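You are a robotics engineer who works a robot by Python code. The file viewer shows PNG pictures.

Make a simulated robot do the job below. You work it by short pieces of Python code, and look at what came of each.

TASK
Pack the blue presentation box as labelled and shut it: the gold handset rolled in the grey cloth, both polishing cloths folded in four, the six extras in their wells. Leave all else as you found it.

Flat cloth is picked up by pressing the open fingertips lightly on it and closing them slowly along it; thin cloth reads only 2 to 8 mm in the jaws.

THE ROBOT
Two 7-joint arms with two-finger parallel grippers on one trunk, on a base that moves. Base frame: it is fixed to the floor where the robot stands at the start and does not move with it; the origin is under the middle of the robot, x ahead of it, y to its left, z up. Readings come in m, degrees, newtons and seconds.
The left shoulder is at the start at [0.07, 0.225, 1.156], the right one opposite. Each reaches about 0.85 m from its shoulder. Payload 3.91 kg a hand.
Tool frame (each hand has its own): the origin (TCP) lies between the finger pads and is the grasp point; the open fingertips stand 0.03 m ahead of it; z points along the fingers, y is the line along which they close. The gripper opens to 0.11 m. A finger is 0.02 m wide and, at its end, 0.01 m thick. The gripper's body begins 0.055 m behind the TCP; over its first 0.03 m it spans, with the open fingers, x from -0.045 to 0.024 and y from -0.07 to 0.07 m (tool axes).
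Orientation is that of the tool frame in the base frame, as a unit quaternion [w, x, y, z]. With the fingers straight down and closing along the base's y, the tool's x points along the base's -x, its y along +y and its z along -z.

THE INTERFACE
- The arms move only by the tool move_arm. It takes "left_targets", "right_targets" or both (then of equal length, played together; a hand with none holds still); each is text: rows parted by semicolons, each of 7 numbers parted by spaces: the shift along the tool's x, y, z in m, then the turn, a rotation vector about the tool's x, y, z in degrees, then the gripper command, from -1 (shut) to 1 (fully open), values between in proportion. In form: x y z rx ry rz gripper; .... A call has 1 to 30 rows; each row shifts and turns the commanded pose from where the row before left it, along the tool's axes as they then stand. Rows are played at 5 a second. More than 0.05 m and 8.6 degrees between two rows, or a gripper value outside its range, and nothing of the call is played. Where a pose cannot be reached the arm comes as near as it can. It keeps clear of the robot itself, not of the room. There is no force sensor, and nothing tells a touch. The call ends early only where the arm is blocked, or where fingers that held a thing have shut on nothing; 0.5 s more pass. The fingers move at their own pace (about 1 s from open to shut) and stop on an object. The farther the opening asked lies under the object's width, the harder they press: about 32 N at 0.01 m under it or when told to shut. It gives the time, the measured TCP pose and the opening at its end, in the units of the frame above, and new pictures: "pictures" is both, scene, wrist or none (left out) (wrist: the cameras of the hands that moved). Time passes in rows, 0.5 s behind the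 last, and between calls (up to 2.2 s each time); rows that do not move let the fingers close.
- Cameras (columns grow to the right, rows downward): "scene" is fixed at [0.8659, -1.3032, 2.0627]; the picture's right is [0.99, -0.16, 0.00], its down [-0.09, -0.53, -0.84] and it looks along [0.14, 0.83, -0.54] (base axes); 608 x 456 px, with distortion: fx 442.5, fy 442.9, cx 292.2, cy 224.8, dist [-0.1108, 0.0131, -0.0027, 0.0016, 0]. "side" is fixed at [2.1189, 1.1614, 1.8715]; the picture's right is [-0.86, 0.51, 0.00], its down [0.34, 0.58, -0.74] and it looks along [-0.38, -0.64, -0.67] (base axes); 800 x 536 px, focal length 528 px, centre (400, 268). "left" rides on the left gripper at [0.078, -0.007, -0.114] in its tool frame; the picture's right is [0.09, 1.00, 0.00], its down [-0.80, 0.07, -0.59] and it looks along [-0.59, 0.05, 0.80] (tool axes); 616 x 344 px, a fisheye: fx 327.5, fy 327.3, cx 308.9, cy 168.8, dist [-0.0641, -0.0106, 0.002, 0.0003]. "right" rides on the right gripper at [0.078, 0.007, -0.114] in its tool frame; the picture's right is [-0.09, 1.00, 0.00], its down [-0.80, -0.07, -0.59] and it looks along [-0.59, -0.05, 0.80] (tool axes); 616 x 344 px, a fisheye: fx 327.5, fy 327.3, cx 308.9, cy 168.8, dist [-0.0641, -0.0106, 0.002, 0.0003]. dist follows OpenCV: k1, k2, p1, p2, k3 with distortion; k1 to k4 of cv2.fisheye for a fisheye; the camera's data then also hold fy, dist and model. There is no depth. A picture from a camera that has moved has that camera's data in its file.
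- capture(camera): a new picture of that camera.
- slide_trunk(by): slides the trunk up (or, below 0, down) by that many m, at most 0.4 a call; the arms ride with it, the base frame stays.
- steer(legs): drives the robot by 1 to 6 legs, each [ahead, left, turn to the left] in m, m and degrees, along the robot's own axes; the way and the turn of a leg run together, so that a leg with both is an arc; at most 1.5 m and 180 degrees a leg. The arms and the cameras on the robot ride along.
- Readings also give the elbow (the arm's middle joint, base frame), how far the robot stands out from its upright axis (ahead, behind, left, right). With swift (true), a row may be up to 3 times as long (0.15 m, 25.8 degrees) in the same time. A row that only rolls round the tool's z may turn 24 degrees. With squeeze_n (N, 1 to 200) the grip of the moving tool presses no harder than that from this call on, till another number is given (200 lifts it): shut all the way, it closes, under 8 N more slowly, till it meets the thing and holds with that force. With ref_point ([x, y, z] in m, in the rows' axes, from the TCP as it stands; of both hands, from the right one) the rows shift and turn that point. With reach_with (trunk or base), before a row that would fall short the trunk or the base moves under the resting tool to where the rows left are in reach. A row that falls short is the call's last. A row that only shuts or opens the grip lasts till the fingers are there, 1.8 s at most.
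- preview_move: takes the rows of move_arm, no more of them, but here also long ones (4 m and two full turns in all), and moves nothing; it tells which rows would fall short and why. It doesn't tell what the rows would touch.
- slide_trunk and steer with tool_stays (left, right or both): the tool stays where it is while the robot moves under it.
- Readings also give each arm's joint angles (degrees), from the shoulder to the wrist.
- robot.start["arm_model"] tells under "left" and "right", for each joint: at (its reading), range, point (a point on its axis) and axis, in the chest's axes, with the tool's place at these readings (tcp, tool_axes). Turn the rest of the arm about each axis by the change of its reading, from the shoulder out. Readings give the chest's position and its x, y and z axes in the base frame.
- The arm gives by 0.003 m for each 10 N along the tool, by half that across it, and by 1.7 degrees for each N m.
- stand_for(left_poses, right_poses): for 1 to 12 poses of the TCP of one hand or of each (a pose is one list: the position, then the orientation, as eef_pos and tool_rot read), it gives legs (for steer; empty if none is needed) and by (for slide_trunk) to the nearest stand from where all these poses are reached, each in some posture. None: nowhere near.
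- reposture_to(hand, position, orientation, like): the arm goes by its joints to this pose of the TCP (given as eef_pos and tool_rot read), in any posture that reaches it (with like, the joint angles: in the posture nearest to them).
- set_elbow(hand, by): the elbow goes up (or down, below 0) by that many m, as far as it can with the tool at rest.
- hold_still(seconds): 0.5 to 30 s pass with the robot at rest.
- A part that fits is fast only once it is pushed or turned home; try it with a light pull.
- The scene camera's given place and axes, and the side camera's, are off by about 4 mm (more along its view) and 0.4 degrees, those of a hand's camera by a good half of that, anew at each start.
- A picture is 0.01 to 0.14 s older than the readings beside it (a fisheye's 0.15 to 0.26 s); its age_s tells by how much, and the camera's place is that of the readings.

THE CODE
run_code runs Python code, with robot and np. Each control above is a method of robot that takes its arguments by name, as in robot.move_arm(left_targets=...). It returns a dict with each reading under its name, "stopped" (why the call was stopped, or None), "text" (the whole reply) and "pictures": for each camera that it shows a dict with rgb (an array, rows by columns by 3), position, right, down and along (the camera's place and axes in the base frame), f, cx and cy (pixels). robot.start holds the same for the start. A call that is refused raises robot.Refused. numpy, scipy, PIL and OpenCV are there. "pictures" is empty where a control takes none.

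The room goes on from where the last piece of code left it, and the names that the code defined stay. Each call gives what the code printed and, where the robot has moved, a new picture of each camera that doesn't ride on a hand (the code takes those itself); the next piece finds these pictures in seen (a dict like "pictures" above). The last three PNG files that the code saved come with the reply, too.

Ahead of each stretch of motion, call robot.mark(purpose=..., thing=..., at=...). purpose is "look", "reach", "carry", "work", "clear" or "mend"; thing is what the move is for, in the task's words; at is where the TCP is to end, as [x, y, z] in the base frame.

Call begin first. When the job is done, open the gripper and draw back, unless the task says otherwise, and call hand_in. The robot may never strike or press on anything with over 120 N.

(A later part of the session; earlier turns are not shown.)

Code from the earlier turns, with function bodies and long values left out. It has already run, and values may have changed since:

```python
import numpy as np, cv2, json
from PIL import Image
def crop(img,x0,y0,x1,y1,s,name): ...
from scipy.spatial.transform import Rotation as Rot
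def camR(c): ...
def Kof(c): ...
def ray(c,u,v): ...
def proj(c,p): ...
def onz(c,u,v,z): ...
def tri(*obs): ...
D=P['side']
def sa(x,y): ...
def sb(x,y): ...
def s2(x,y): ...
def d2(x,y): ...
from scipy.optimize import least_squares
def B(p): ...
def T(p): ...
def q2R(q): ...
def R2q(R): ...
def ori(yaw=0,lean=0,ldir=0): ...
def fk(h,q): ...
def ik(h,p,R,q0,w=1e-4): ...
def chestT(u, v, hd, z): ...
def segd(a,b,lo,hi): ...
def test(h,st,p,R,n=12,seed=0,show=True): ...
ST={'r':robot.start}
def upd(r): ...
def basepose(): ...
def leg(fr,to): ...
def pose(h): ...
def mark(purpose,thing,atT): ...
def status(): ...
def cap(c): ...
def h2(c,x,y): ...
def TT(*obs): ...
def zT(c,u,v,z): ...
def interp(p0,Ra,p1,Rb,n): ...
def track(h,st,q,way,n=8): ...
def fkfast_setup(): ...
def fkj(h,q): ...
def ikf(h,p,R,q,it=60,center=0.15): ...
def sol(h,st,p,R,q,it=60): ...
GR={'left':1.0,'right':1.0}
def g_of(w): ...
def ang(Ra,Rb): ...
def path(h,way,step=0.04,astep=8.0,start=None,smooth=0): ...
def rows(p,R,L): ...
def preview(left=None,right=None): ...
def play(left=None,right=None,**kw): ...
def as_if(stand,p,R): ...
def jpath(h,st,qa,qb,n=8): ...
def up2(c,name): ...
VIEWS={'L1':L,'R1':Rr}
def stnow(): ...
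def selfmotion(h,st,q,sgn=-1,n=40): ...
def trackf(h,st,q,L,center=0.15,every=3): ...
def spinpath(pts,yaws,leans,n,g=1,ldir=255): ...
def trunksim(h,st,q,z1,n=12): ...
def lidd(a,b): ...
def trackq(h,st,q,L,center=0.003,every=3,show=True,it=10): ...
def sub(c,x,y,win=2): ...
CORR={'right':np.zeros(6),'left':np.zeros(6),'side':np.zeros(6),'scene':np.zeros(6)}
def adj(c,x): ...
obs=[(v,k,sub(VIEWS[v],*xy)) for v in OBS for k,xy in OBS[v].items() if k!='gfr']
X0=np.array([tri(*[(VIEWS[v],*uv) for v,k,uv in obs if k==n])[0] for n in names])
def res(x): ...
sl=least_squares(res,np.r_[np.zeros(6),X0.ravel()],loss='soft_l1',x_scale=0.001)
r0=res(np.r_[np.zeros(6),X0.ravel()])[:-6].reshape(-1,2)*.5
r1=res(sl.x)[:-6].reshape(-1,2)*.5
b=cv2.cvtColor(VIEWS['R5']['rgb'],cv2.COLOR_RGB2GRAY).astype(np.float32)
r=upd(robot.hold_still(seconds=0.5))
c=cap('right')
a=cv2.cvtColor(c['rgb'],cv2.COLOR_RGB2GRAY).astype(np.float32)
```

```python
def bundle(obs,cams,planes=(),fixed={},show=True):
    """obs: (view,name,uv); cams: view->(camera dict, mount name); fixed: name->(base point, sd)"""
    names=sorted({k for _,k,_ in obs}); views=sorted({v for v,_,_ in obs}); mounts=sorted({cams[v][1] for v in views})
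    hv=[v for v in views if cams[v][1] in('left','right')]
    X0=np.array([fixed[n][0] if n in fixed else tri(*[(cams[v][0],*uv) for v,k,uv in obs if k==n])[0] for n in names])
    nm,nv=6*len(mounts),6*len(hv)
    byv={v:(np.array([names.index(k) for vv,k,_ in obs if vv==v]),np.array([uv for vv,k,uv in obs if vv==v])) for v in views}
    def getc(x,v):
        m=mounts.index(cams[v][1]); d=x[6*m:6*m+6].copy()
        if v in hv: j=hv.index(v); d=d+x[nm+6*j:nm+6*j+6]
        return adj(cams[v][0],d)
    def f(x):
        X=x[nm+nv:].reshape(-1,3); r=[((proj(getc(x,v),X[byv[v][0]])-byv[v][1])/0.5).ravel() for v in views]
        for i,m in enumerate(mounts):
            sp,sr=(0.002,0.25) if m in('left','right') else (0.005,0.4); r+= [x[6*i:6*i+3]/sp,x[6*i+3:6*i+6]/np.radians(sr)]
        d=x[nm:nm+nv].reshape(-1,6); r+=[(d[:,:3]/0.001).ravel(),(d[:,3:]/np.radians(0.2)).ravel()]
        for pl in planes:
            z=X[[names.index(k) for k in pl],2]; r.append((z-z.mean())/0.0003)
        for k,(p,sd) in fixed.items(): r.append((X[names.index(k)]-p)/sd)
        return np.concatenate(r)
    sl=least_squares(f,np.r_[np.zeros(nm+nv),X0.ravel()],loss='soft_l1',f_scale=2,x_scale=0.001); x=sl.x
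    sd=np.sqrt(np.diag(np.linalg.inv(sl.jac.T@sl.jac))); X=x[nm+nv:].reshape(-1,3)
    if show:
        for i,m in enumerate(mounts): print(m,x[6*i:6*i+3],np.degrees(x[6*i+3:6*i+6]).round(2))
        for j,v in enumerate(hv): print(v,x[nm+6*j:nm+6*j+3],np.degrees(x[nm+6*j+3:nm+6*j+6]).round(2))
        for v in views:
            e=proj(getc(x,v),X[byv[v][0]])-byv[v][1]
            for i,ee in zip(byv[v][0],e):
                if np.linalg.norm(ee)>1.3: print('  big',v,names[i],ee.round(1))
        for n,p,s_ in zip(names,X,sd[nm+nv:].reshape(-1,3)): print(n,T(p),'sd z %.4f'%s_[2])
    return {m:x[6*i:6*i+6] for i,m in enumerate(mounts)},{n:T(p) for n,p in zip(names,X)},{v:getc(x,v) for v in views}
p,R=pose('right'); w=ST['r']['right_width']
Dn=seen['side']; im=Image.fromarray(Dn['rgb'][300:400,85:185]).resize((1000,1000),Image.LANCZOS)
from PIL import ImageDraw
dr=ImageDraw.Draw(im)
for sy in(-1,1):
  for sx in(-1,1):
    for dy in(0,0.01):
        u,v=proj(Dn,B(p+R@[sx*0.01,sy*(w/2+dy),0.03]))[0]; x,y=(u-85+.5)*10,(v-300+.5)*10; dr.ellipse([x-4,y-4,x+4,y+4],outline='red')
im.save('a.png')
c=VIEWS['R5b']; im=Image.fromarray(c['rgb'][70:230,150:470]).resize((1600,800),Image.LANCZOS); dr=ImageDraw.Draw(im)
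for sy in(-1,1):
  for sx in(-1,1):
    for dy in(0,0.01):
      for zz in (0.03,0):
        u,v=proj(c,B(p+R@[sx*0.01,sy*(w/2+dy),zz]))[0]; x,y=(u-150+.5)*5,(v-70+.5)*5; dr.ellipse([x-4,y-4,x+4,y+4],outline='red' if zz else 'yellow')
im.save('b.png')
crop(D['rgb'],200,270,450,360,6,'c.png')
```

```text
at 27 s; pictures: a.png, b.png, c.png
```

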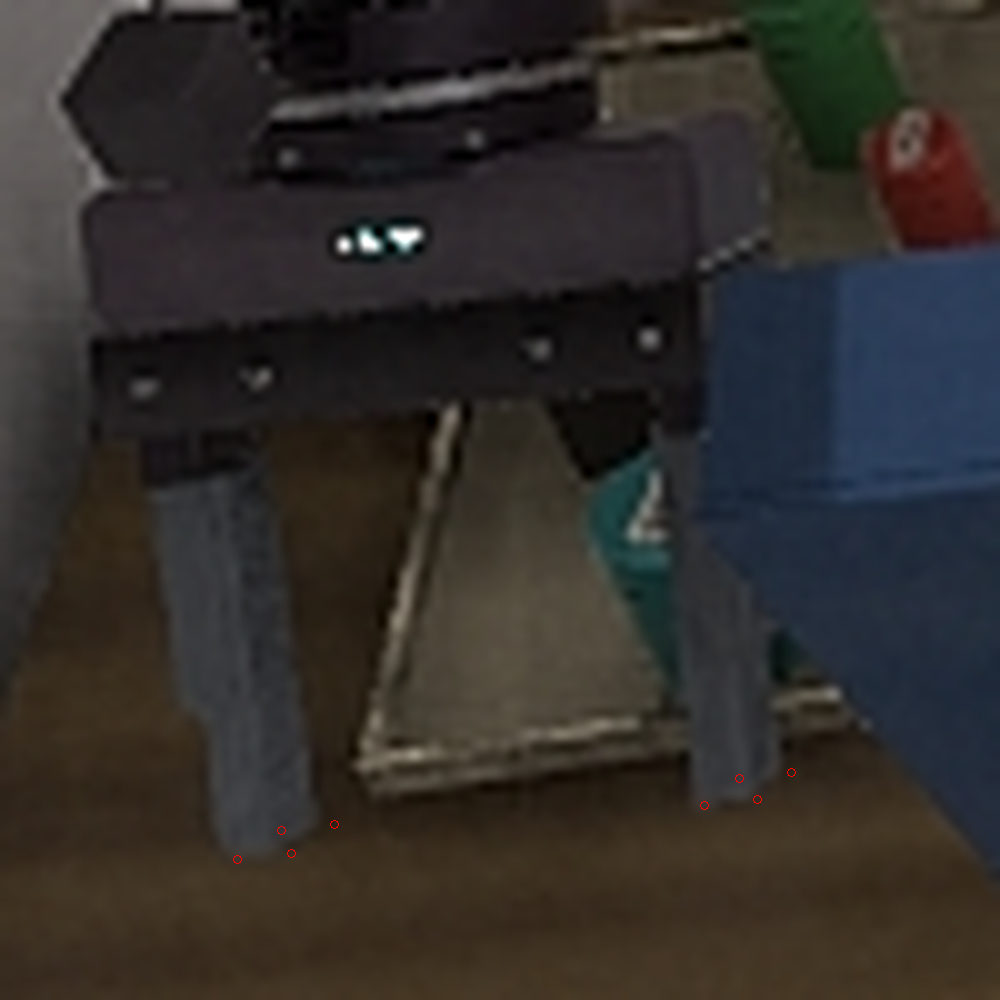

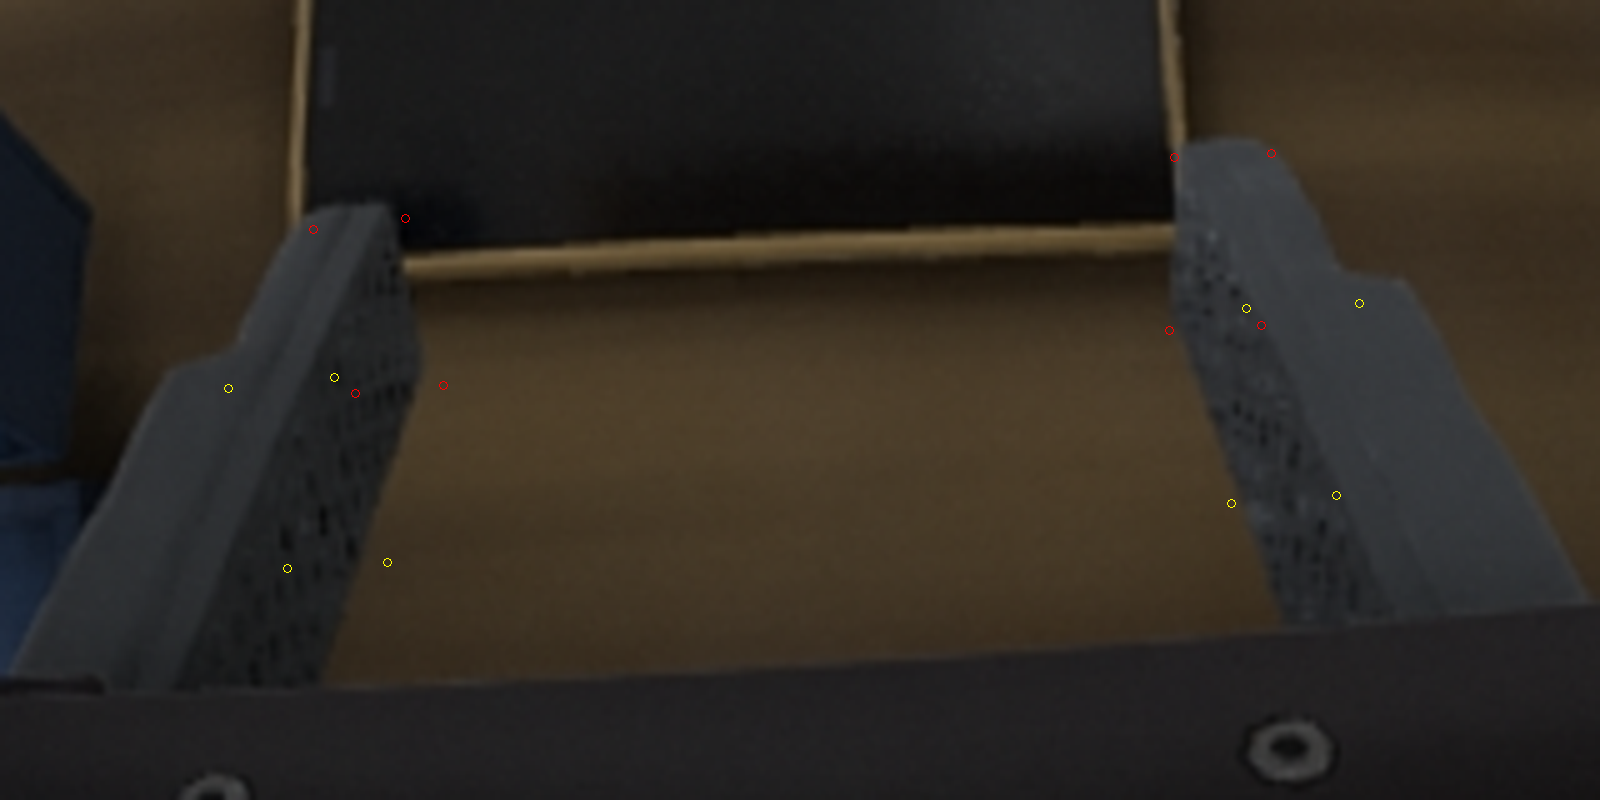

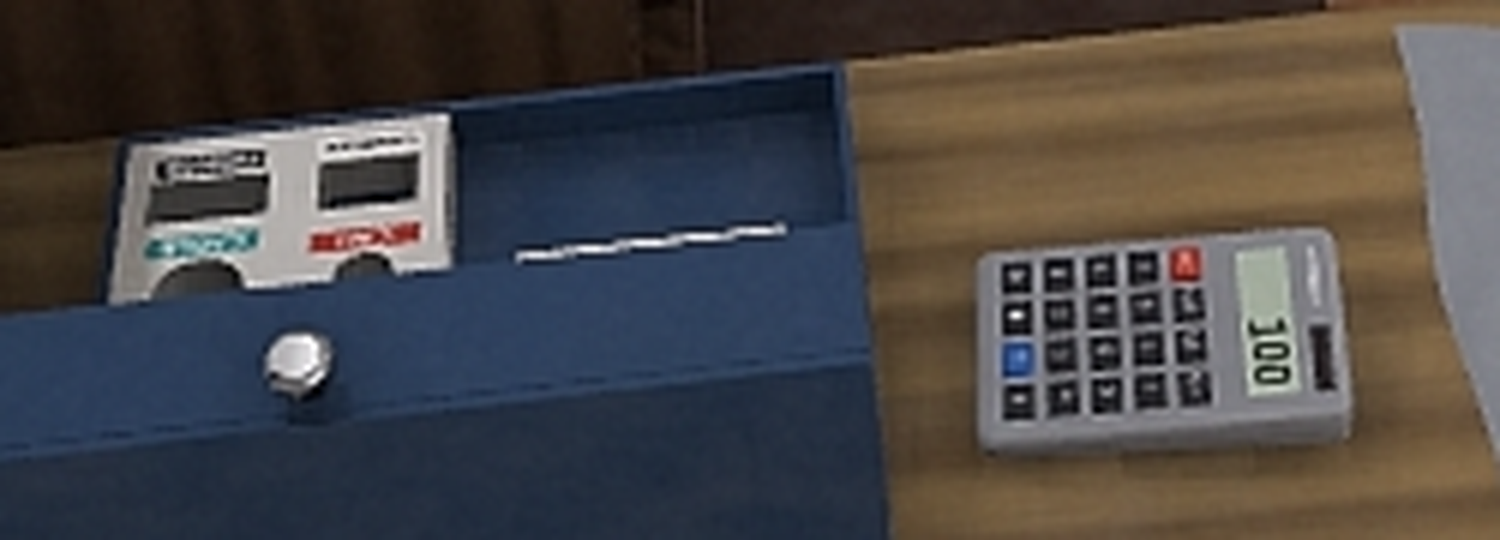

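```python
import inspect
_b=bundle
def bundle(obs,cams,planes=(),fixed={},show=True):
    names=sorted({k for _,k,_ in obs}); views=sorted({v for v,_,_ in obs}); mounts=sorted({cams[v][1] for v in views})
    hv=[v for v in views if cams[v][1] in('left','right') and not v.endswith('tool')]
    X0=np.array([fixed[n][0] if n in fixed else tri(*[(cams[v][0],*uv) for v,k,uv in obs if k==n])[0] for n in names])
    nm,nv=6*len(mounts),6*len(hv)
    byv={v:(np.array([names.index(k) for vv,k,_ in obs if vv==v]),np.array([uv for vv,k,uv in obs if vv==v])) for v in views}
    def getc(x,v):
        m=mounts.index(cams[v][1]); d=x[6*m:6*m+6].copy()
        if v in hv: j=hv.index(v); d=d+x[nm+6*j:nm+6*j+6]
        return adj(cams[v][0],d)
    def f(x):
        X=x[nm+nv:].reshape(-1,3); r=[((proj(getc(x,v),X[byv[v][0]])-byv[v][1])/0.5).ravel() for v in views]
        for i,m in enumerate(mounts):
            sp,sr=(0.002,0.25) if m in('left','right') else (0.005,0.4); r+= [x[6*i:6*i+3]/sp,x[6*i+3:6*i+6]/np.radians(sr)]
        d=x[nm:nm+nv].reshape(-1,6); r+=[(d[:,:3]/0.001).ravel(),(d[:,3:]/np.radians(0.2)).ravel()]
        for pl in planes:
            z=X[[names.index(k) for k in pl],2]; r.append((z-z.mean())/0.0003)
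        for k,(p,sd) in fixed.items(): r.append((X[names.index(k)]-p)/sd)
        return np.concatenate(r)
    sl=least_squares(f,np.r_[np.zeros(nm+nv),X0.ravel()],loss='soft_l1',f_scale=2,x_scale=0.001); x=sl.x
    sd=np.sqrt(np.diag(np.linalg.inv(sl.jac.T@sl.jac))); X=x[nm+nv:].reshape(-1,3)
    if show:
        for i,m in enumerate(mounts): print(m,x[6*i:6*i+3],np.degrees(x[6*i+3:6*i+6]).round(2))
        for j,v in enumerate(hv): print(v,x[nm+6*j:nm+6*j+3],np.degrees(x[nm+6*j+3:nm+6*j+6]).round(2))
        for v in views:
            e=proj(getc(x,v),X[byv[v][0]])-byv[v][1]
            for i,ee in zip(byv[v][0],e):
                if np.linalg.norm(ee)>1.3: print('  big',v,names[i],ee.round(1))
        for n,p,s_ in zip(names,X,sd[nm+nv:].reshape(-1,3)):
            if n not in fixed: print(n,T(p),'sd z %.4f'%s_[2])
    return {m:x[6*i:6*i+6] for i,m in enumerate(mounts)},{n:T(p) for n,p in zip(names,X)},{v:getc(x,v) for v in views}
def cp(x0,y0,s,x,y): return np.array([x0+(x+.5)/s-.5,y0+(y+.5)/s-.5])
def x2(x,y): return cp(0,0,2,x,y)
CAMS={v:(VIEWS[v],'right' if v[0]=='R' else 'left') for v in VIEWS}; CAMS['D']=(D,'side'); CAMS['R5tool']=(VIEWS['R5b'],'right')
ob=list(obs); FIX={}
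for n,(sx,sy,xy) in {'t1':(1,-1,(392,198)),'t2':(-1,-1,(424,362)),'t3':(1,1,(1178,143)),'t4':(-1,1,(1171,305))}.items():
    FIX[n]=(B(p+R@[sx*0.01,sy*(w/2+0.0008),0.03]),0.0005); ob.append(('R5tool',n,cp(150,70,5,*xy)))
for n,(sy,xy) in {'f1':(1,(245,858)),'f2':(-1,(718,805))}.items():
    FIX[n]=(B(p+R@[0.01,sy*(w/2+0.005),0.03]),0.001); ob.append(('D',n,cp(85,300,10,*xy)))
for n,(a,b) in {'scBL':((139,188),(1000,463)),'scBR':((1131,127),(119,549))}.items():
    ob+=[('R5',n,cp(190,20,6,*a)),('D',n,cp(100,400,12,*b))]
ob+=[('D','trBR',cp(85,300,10,362,765)),('D','clBL',cp(200,270,6,786,224)),('D','clBR',cp(200,270,6,517,251))]
ob+=[('D','MC',cp(200,270,6,1186,264)),('R2','MC',x2(76,166)),('R3','MC',x2(14,245)),('D','EQ',cp(200,270,6,1019,358)),('R2','EQ',x2(195,91)),('R3','EQ',x2(65,164))]
ob+=[('D','CAR',cp(200,270,6,365,238)),('R3','CAR',x2(474,269)),('D','CABLE',cp(200,270,6,202,244)),('R3','CABLE',x2(637,270))]
ob+=[('D','gfr',cp(200,270,6,1396,31)),('R1','gfr',x2(498,208)),('L1','gfr',x2(70,10)),('L1','gfl',x2(284,131)),('D','gfl',np.array(sb(1332,49)[1:])),('L1','gbr',x2(31,272)),('D','gbr',np.array(sb(1120,324)[1:]))]
PL=[['clTL','clTR','clBL','clBR','phTL','phTR','phBL','phBR'],['piTL','piBL','piBR','blTL','CAR','CABLE'],['scBL','scBR'],['MC','EQ'],['trBL','trBR']]
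CO,PT,CV=bundle(ob,CAMS,PL,FIX)
```

```text
left [ 0.     -0.     -0.0012] [-0.07  0.27 -0.12]
right [0.0005 0.002  0.0007] [ 0.02 -0.12  0.39]
side [ 0.0032 -0.0022  0.0036] [0.04 0.17 0.2 ]
L1 [ 0.     -0.     -0.0003] [-0.04  0.16 -0.08]
R1 [0.0002 0.     0.    ] [ 0.01 -0.   -0.12]
R2 [ 0.0017 -0.0003 -0.0004] [-0.07 -0.06 -0.05]
R3 [-0.0026 -0.0004  0.    ] [-0.12 -0.01  0.63]
R4 [-0.0005  0.0019  0.0002] [ 0.25  0.19 -0.06]
R5 [0.0004 0.0001 0.0004] [ 0.01 -0.12  0.11]
  big R2 trBL [1.7 0.2]
  big R2 trBR [-1. -1.]
  big R3 MC [1.2 0.7]
  big R5 phBL [-0.1  1.5]
CABLE [0.7743 0.1031 0.9469] sd z 0.0013
CAR [0.711  0.1085 0.9469] sd z 0.0013
EQ [0.4595 0.1994 0.9388] sd z 0.0018
MC [0.3849 0.1622 0.9392] sd z 0.0018
blTL [0.6782 0.2025 0.9469] sd z 0.0013
boxBR [0.8099 0.3253 0.948 ] sd z 0.0013
clBL [0.543  0.106  0.9268] sd z 0.0013
clBR [0.6541 0.1071 0.9268] sd z 0.0013
clTL [0.5433 0.1338 0.9268] sd z 0.0013
clTR [0.653  0.1349 0.9267] sd z 0.0013
gbr [0.2777 0.2973 0.9221] sd z 0.0023
gfl [0.0251 0.0197 0.9218] sd z 0.0025
gfr [0.2731 0.0192 0.9201] sd z 0.0020
phBL [0.6069 0.2493 0.9267] sd z 0.0013
phBR [0.7166 0.2502 0.9268] sd z 0.0013
phTL [0.6064 0.2764 0.9268] sd z 0.0013
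phTR [0.7165 0.2779 0.9268] sd z 0.0013
piBL [0.6884 0.1573 0.947 ] sd z 0.0013
piBR [0.7316 0.1572 0.9469] sd z 0.0013
piTL [0.688  0.1674 0.9469] sd z 0.0013
scBL [0.845  0.4231 0.9299] sd z 0.0015
scBR [0.9839 0.4194 0.9299] sd z 0.0016
trBL [0.8636 0.2467 0.9289] sd z 0.0016
trBR [1.0036 0.2527 0.9293] sd z 0.0016
at 27 s; pictures: none, as the robot has not moved
```

```python
ZT=0.9205
CORR.update(CO)
def capc(c): return adj(cap(c),CORR[c])
def tip(pt,R,low=True):
    """TCP such that the fingertip's lowest edge (in x) is at pt"""
    sx=-np.sign(R[2,0]) if (low and abs(R[2,0])>0.03) else 0
    return np.array(pt,float)-R@[sx*0.01,0,0.03]
Ra=ori(-181.5,42,268.5); Rb=ori(-181,34,269)
La=path('right',[(tip([0.916,0.425,0.965],Ra),Ra,0.1),(tip([0.916,0.438,0.94],Ra),Ra,0.1),(tip([0.916,0.438,ZT+0.002],Ra),Ra,0.1,2),(None,None,None,1)],step=0.03)
Lb=path('right',[(tip([0.918,0.3535,ZT+0.002],Rb),Rb,0.1,7),(None,None,None,1)],start=La[-1])
Rg=ori(-271,15,181)
Lc=path('right',[(tip([0.92,0.36,0.95],Rb),Rb,0.3),(tip([0.925,0.335,0.965],ori(-226,20,225)),ori(-226,20,225),0.7),(tip([0.92,0.3125,0.955],Rg),Rg,0.7),(tip([0.92,0.3125,ZT+0.001],Rg),Rg,0.7),(tip([0.92,0.30,1.0],Rg),Rg,0.7),([0.7,0.17,1.05],ori(-270,5,200),1)],start=Lb[-1])
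o=trackq('right',stnow(),ST['r']['right_joint angles'],La+Lb+Lc,every=3,center=0.04,it=14)
preview(right=La+Lb);preview(right=La+Lb+Lc)
```

```text
0 [0.92 0.34 1.03] 0.000 [ 54. 108. -60.  56. -52.  21. -97.] [ 0.79 -0.08  1.22] shelf 0.19 lid 0.15
3 [0.92 0.41 0.99] 0.000 [  55.   85.  -31.   26.  -62.   -0. -125.] [0.75 0.   1.16] shelf 0.23 lid 0.10
6 [0.92 0.43 0.95] 0.001 [  74.   77.  -51.   10.  -58.    4. -133.] [0.71 0.04 1.16] shelf 0.27 lid 0.09
9 [0.92 0.4  0.95] 0.000 [  38.   90.  -42.   36.  -50.   17. -106.] [ 0.76 -0.01  1.17] shelf 0.26 lid 0.10
12 [0.92 0.37 0.95] 0.000 [ 38. 101. -60.  51. -40.  24. -89.] [ 0.77 -0.04  1.2 ] shelf 0.22 lid 0.11
15 [0.92 0.35 0.95] 0.000 [ 40. 105. -65.  57. -39.  25. -86.] [ 0.78 -0.06  1.22] shelf 0.21 lid 0.13
18 [0.92 0.35 0.99] 0.000 [ 28. 104. -44.  52. -55.  17. -80.] [ 0.77 -0.04  1.22] shelf 0.20 lid 0.12
21 [0.92 0.34 0.99] 0.000 [ -9. 104.  -7.  42. -68.  13. -63.] [ 0.74 -0.01  1.23] shelf 0.19 lid 0.10
24 [0.92 0.33 0.99] 0.000 [-33. 110.  -0.  36. -69.  25. -37.] [0.71 0.03 1.24] shelf 0.19 lid 0.09
27 [0.92 0.32 0.99] 0.000 [-49. 116.  -4.  29. -68.  41. -12.] [0.68 0.05 1.24] shelf 0.20 lid 0.08
30 [0.92 0.31 0.99] 0.000 [-46. 118. -13.  33. -65.  47.  -1.] [0.68 0.05 1.25] shelf 0.20 lid 0.08
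33 [0.86 0.26 1.04] 0.000 [ -4. 119. -23.  61. -80.  26.  -0.] [ 0.72 -0.02  1.3 ] shelf 0.14 lid 0.12
36 [0.76 0.21 1.04] 0.000 [ 18. 128. -34.  92. -78.  27.  19.] [ 0.74 -0.09  1.34] shelf 0.10 lid 0.17
38 [0.7  0.17 1.05] 0.000 [ 25. 133. -34. 108. -75.  30.  31.] [ 0.74 -0.12  1.35] shelf 0.09 lid 0.21
every row is in reach
every row is in reach
at 27 s; pictures: scene, side
```

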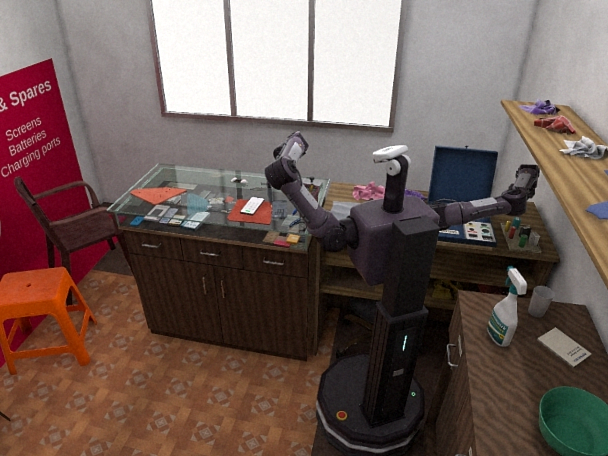

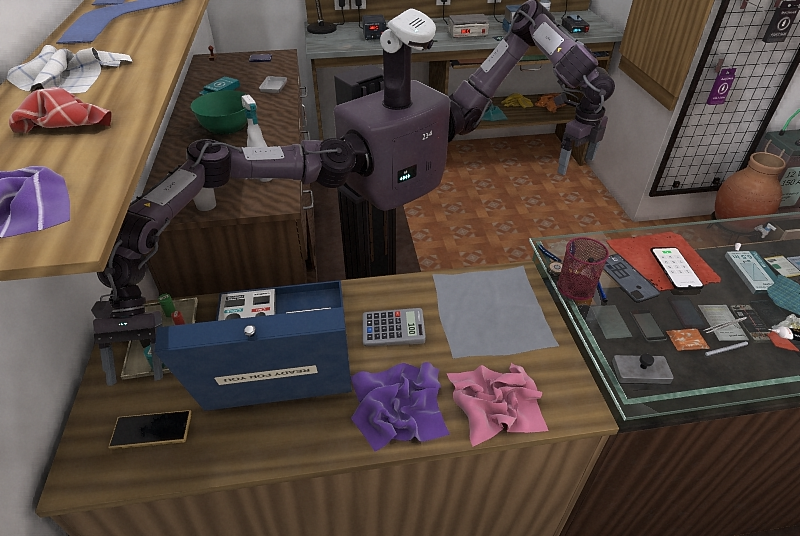

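```python
Ra=ori(-181.5,48,268.5)
La=path('right',[(tip([0.916,0.425,0.965],Ra),Ra,0.1),(tip([0.916,0.438,0.94],Ra),Ra,0.1),(tip([0.916,0.438,ZT+0.002],Ra),Ra,0.1,2),(None,None,None,1)],step=0.03)
r=play(right=La)
c=capc('right'); VIEWS['R6']=c; up2(c,'a.png'); crop(cap('side')['rgb'],60,330,240,470,7,'b.png')
```

```text
right at [0.915  0.4218 0.9507] err [-0.0006 -0.0006  0.0007] 0.1deg w 0.0605 q [ 59  97 -78  48 -28  22 -88] elb [ 0.77 -0.03  1.18]
at 30 s; pictures: scene, side, a.png, b.png
```

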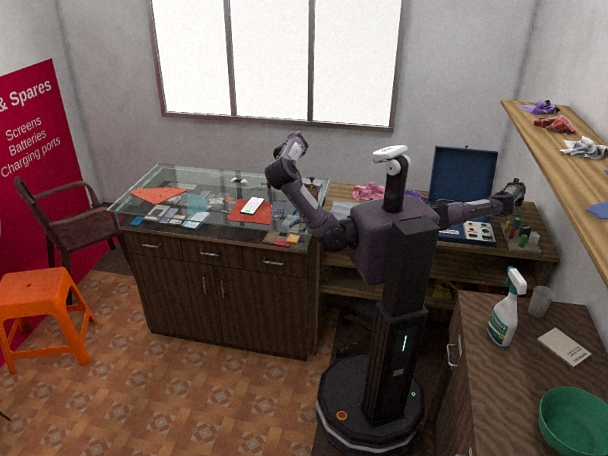

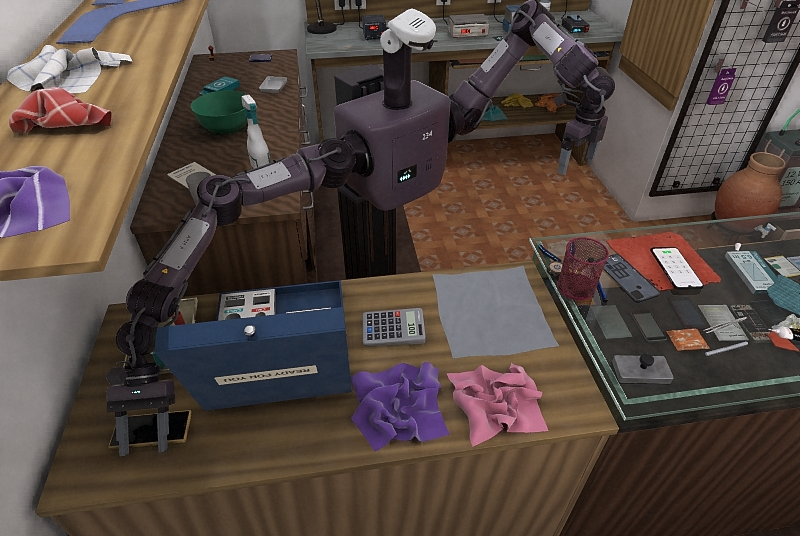

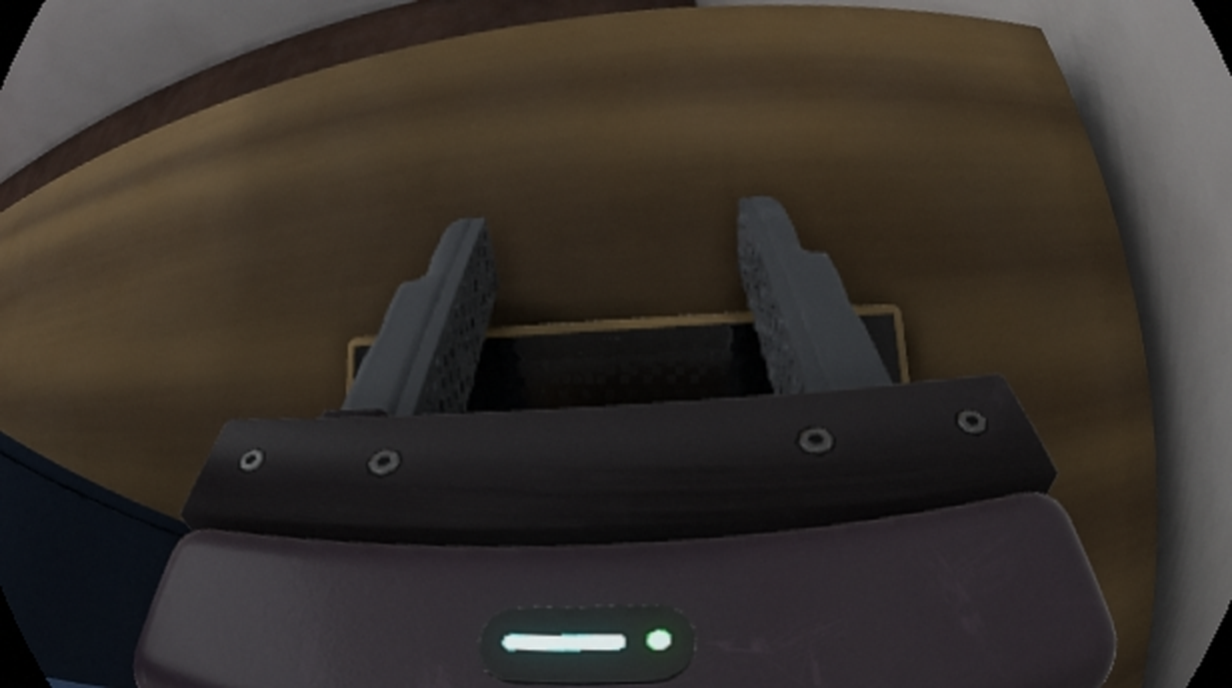

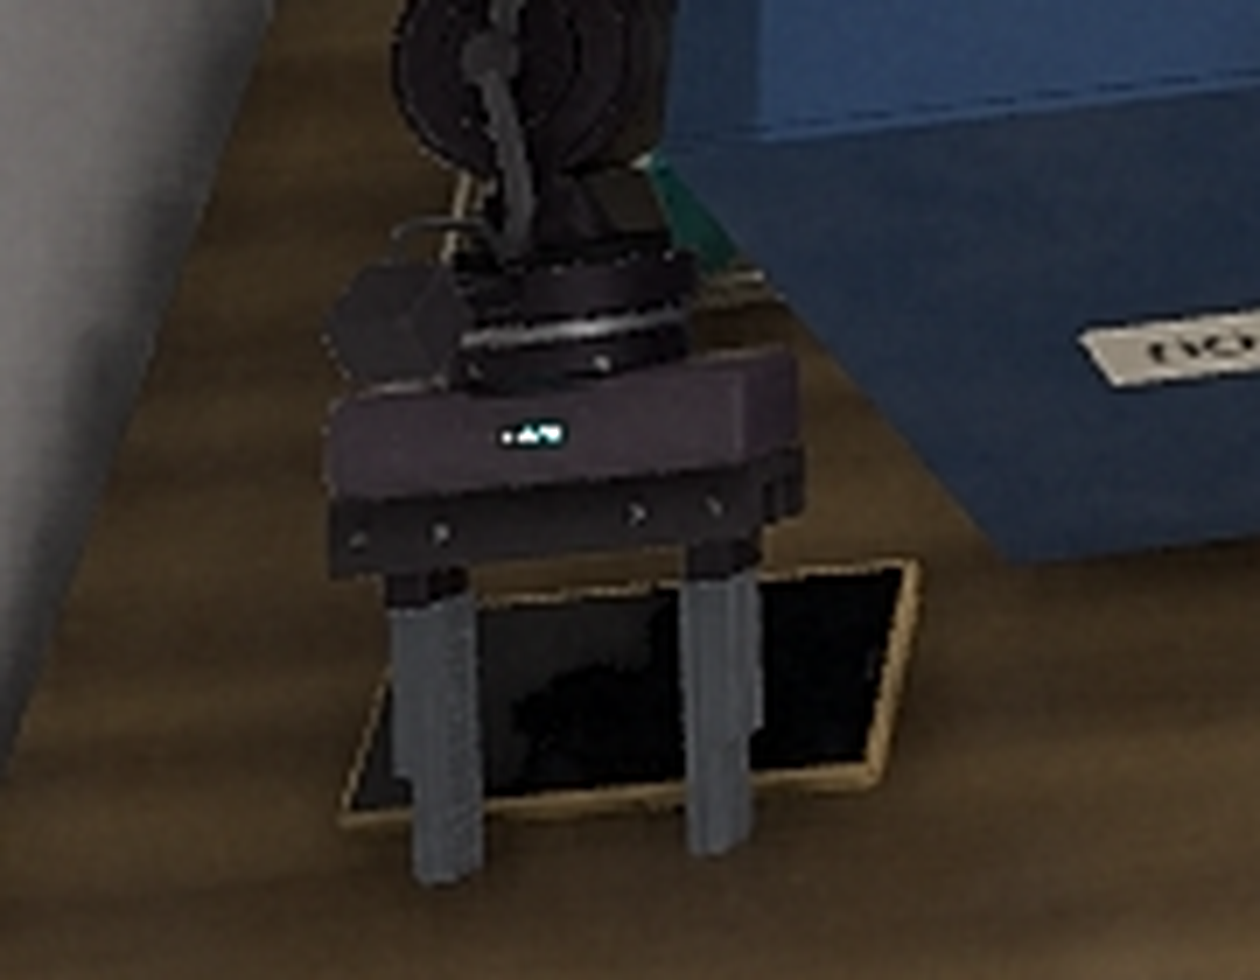

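```python
c5=CV['R5']
print(TT(h2(c,350,340),h2(c5,421,99)),TT(h2(c,899,306),h2(c5,763,77)))
print(zT(*h2(c,350,340),0.93),zT(*h2(c,899,306),0.93))
EST={'right':(La[-1][0]*0.6+0.4*pose('right')[0],La[-1][1]),'left':pose('left')}
def blend(a,b,k):
    return a[0]+(b[0]-a[0])*k, a[1]@Rot.from_rotvec(k*Rot.from_matrix(a[1].T@b[1]).as_rotvec()).as_matrix()
def resync(*hs):
    for h in hs or('left','right'): EST[h]=pose(h)
def cur(h): return (*EST[h],GR[h])
_path=path
def path(h,way,step=0.04,astep=8.0,start=None,smooth=0): return _path(h,way,step,astep,start if start is not None else cur(h),smooth)
def play(left=None,right=None,k=0.3,**kw):
    n=max(len(left or []),len(right or [])); Ls={}
    for h,L in(('left',left),('right',right)):
        if L: Ls[h]=list(L)+[L[-1]]*(n-len(L))
    m=int(np.ceil(n/30)); cuts=np.linspace(0,n,m+1).round().astype(int)
    for a,b in zip(cuts[:-1],cuts[1:]):
        args={h+'_targets':rows(*EST[h],L[a:b]) for h,L in Ls.items()}
        r=upd(robot.move_arm(**args,**kw)); bad=bool(r.get('stopped'))
        for h,L in Ls.items():
            GR[h]=L[b-1][2]; p,R=pose(h); e=p-L[b-1][0]
            print(h,'at',p,'err',e,'%.1fdeg'%ang(R,L[b-1][1]),'w',r[h+'_width'],'q',np.round(r[h+'_joint angles']).astype(int),'elb',T(r[h+'_elbow']).round(2))
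            if np.linalg.norm(e)>0.012: bad=True
            EST[h]=blend(L[b-1][:2],(p,R),k)
        if bad:
            resync(*Ls); print('!!',r['text'][:400]); r['bad']=True; return r
    return r
mark('work','gold handset',[0.918,0.345,0.952])
Lb=path('right',[(tip([0.917,0.425,ZT+0.0015],Ra),Ra,0.1,1),(tip([0.918,0.3545,ZT+0.0015],Rb),Rb,0.1,7),(None,None,None,1)])
r=play(right=Lb)
c=capc('right'); VIEWS['R7']=c; up2(c,'a.png'); crop(cap('side')['rgb'],60,300,240,470,6,'b.png')
```

```text
(array([0.8423, 0.4256, 0.928 ]), [0.0005, 0.0005]) (array([0.9863, 0.4207, 0.9314]), [0.0005, 0.0005])
[0.8437 0.4248 0.93  ] [0.9864 0.4207 0.93  ]
right at [0.9174 0.3454 0.9531] err [-0.0004 -0.0007  0.0006] 0.2deg w 0.0605 q [ 54 106 -72  57 -46  22 -93] elb [ 0.78 -0.06  1.21]
at 32 s; pictures: scene, side, a.png, b.png
```

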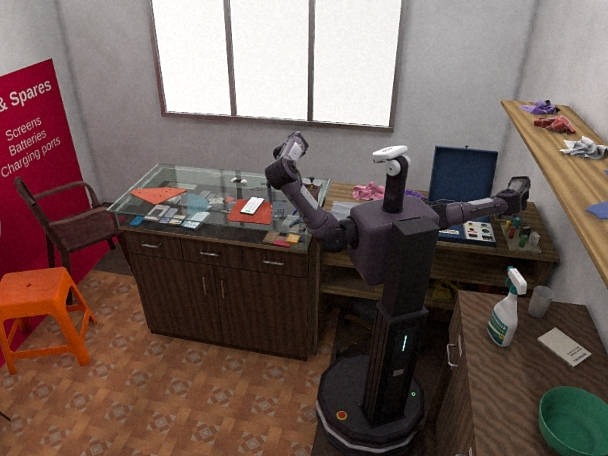

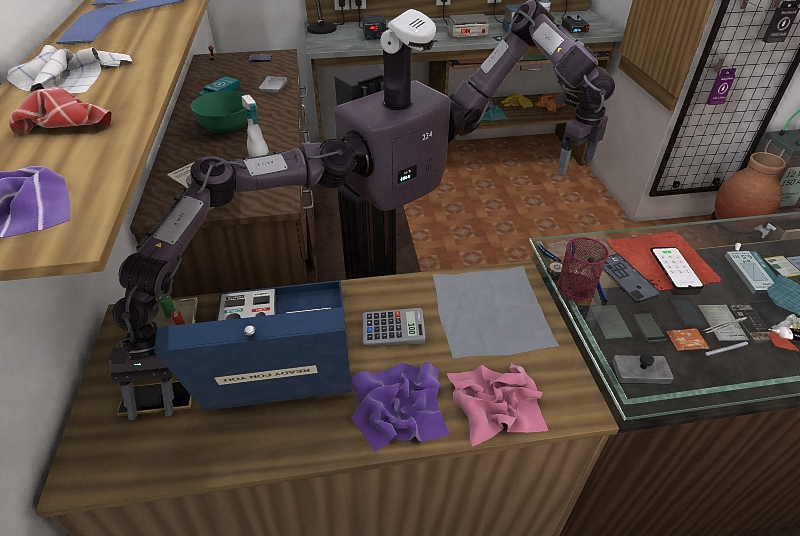

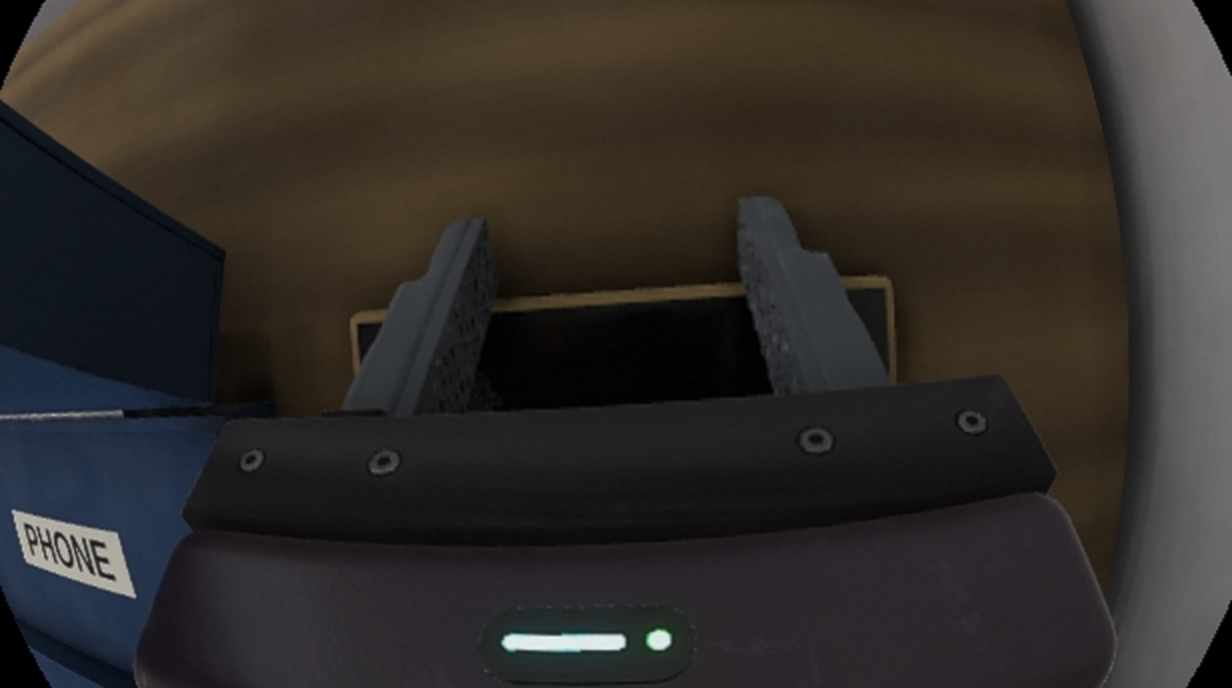

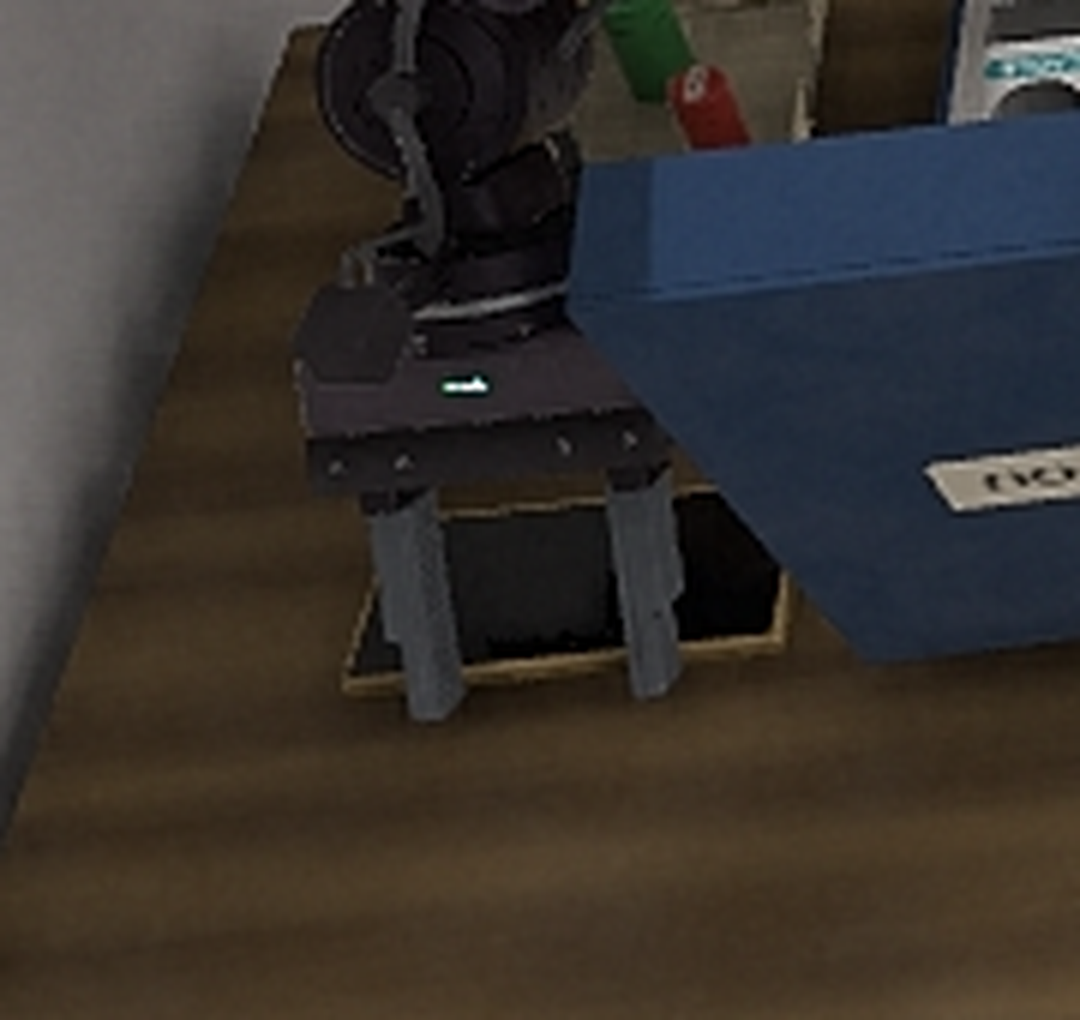

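```python
a=zT(*h2(c,352,314),0.93); b=zT(*h2(c,892,276),0.93); print(a,b)
d=(b-a)/np.linalg.norm(b-a); ph_ang=np.degrees(np.arctan2(d[1],d[0])); ph_c=(a+b)/2+0.035*np.array([d[1],-d[0],0]); print(ph_c,ph_ang)
Rg=ori(-270+ph_ang,14,180+ph_ang+2); Rm=ori(-226,20,225)
gp=ph_c[:2]
Lc=path('right',[(tip([0.919,0.362,0.945],Rb),Rb,0.3),(tip([0.925,0.338,0.962],Rm),Rm,0.62),(tip([*gp,0.955],Rg),Rg,0.62),(tip([*gp,0.935],Rg),Rg,0.62),(None,None,None,1)],astep=8.4)
o=trackq('right',stnow(),ST['r']['right_joint angles'],Lc,every=3,center=0.04,it=14)
pv=preview(right=Lc)
mark('reach','gold handset',tip([*gp,ZT+0.001],Rg))
if 'every row' in pv['text']:
    r=play(right=Lc); c=capc('right'); VIEWS['R8']=c; up2(c,'a.png'); crop(cap('side')['rgb'],60,230,260,450,5,'b.png')
```

```text
[0.8458 0.3497 0.93  ] [0.9884 0.3477 0.93  ]
[0.9166 0.3137 0.93  ] -0.7906806517054353
0 [0.92 0.35 0.98] 0.000 [ 48. 101. -58.  49. -53.  20. -99.] [ 0.78 -0.05  1.2 ] shelf 0.22 lid 0.13
3 [0.92 0.35 0.98] 0.000 [ 42.  95. -37.  43. -70.  -1. -87.] [ 0.77 -0.03  1.19] shelf 0.20 lid 0.11
6 [0.92 0.34 0.99] 0.000 [ 67.  80. -16.  22. -80. -53. -89.] [0.73 0.02 1.16] shelf 0.21 lid 0.09
9 [0.92 0.33 0.99] 0.000 [ 74.  77. -13.  17. -79. -68. -72.] [0.72 0.03 1.16] shelf 0.22 lid 0.09
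12 [0.92 0.31 0.99] 0.000 [ 81.  75.  -8.  10. -73. -83. -58.] [0.71 0.04 1.17] shelf 0.24 lid 0.09
14 [0.92 0.31 0.97] 0.000 [ 75.  75.  -7.  11. -73. -78. -58.] [0.71 0.04 1.16] shelf 0.25 lid 0.08
every row is in reach
right at [0.9191 0.3132 0.9671] err [ 0.     -0.0002  0.0006] 0.1deg w 0.0893 q [ 78  76 -14  10 -77 -75 -53] elb [0.71 0.04 1.17]
at 35 s; pictures: scene, side, a.png, b.png
```

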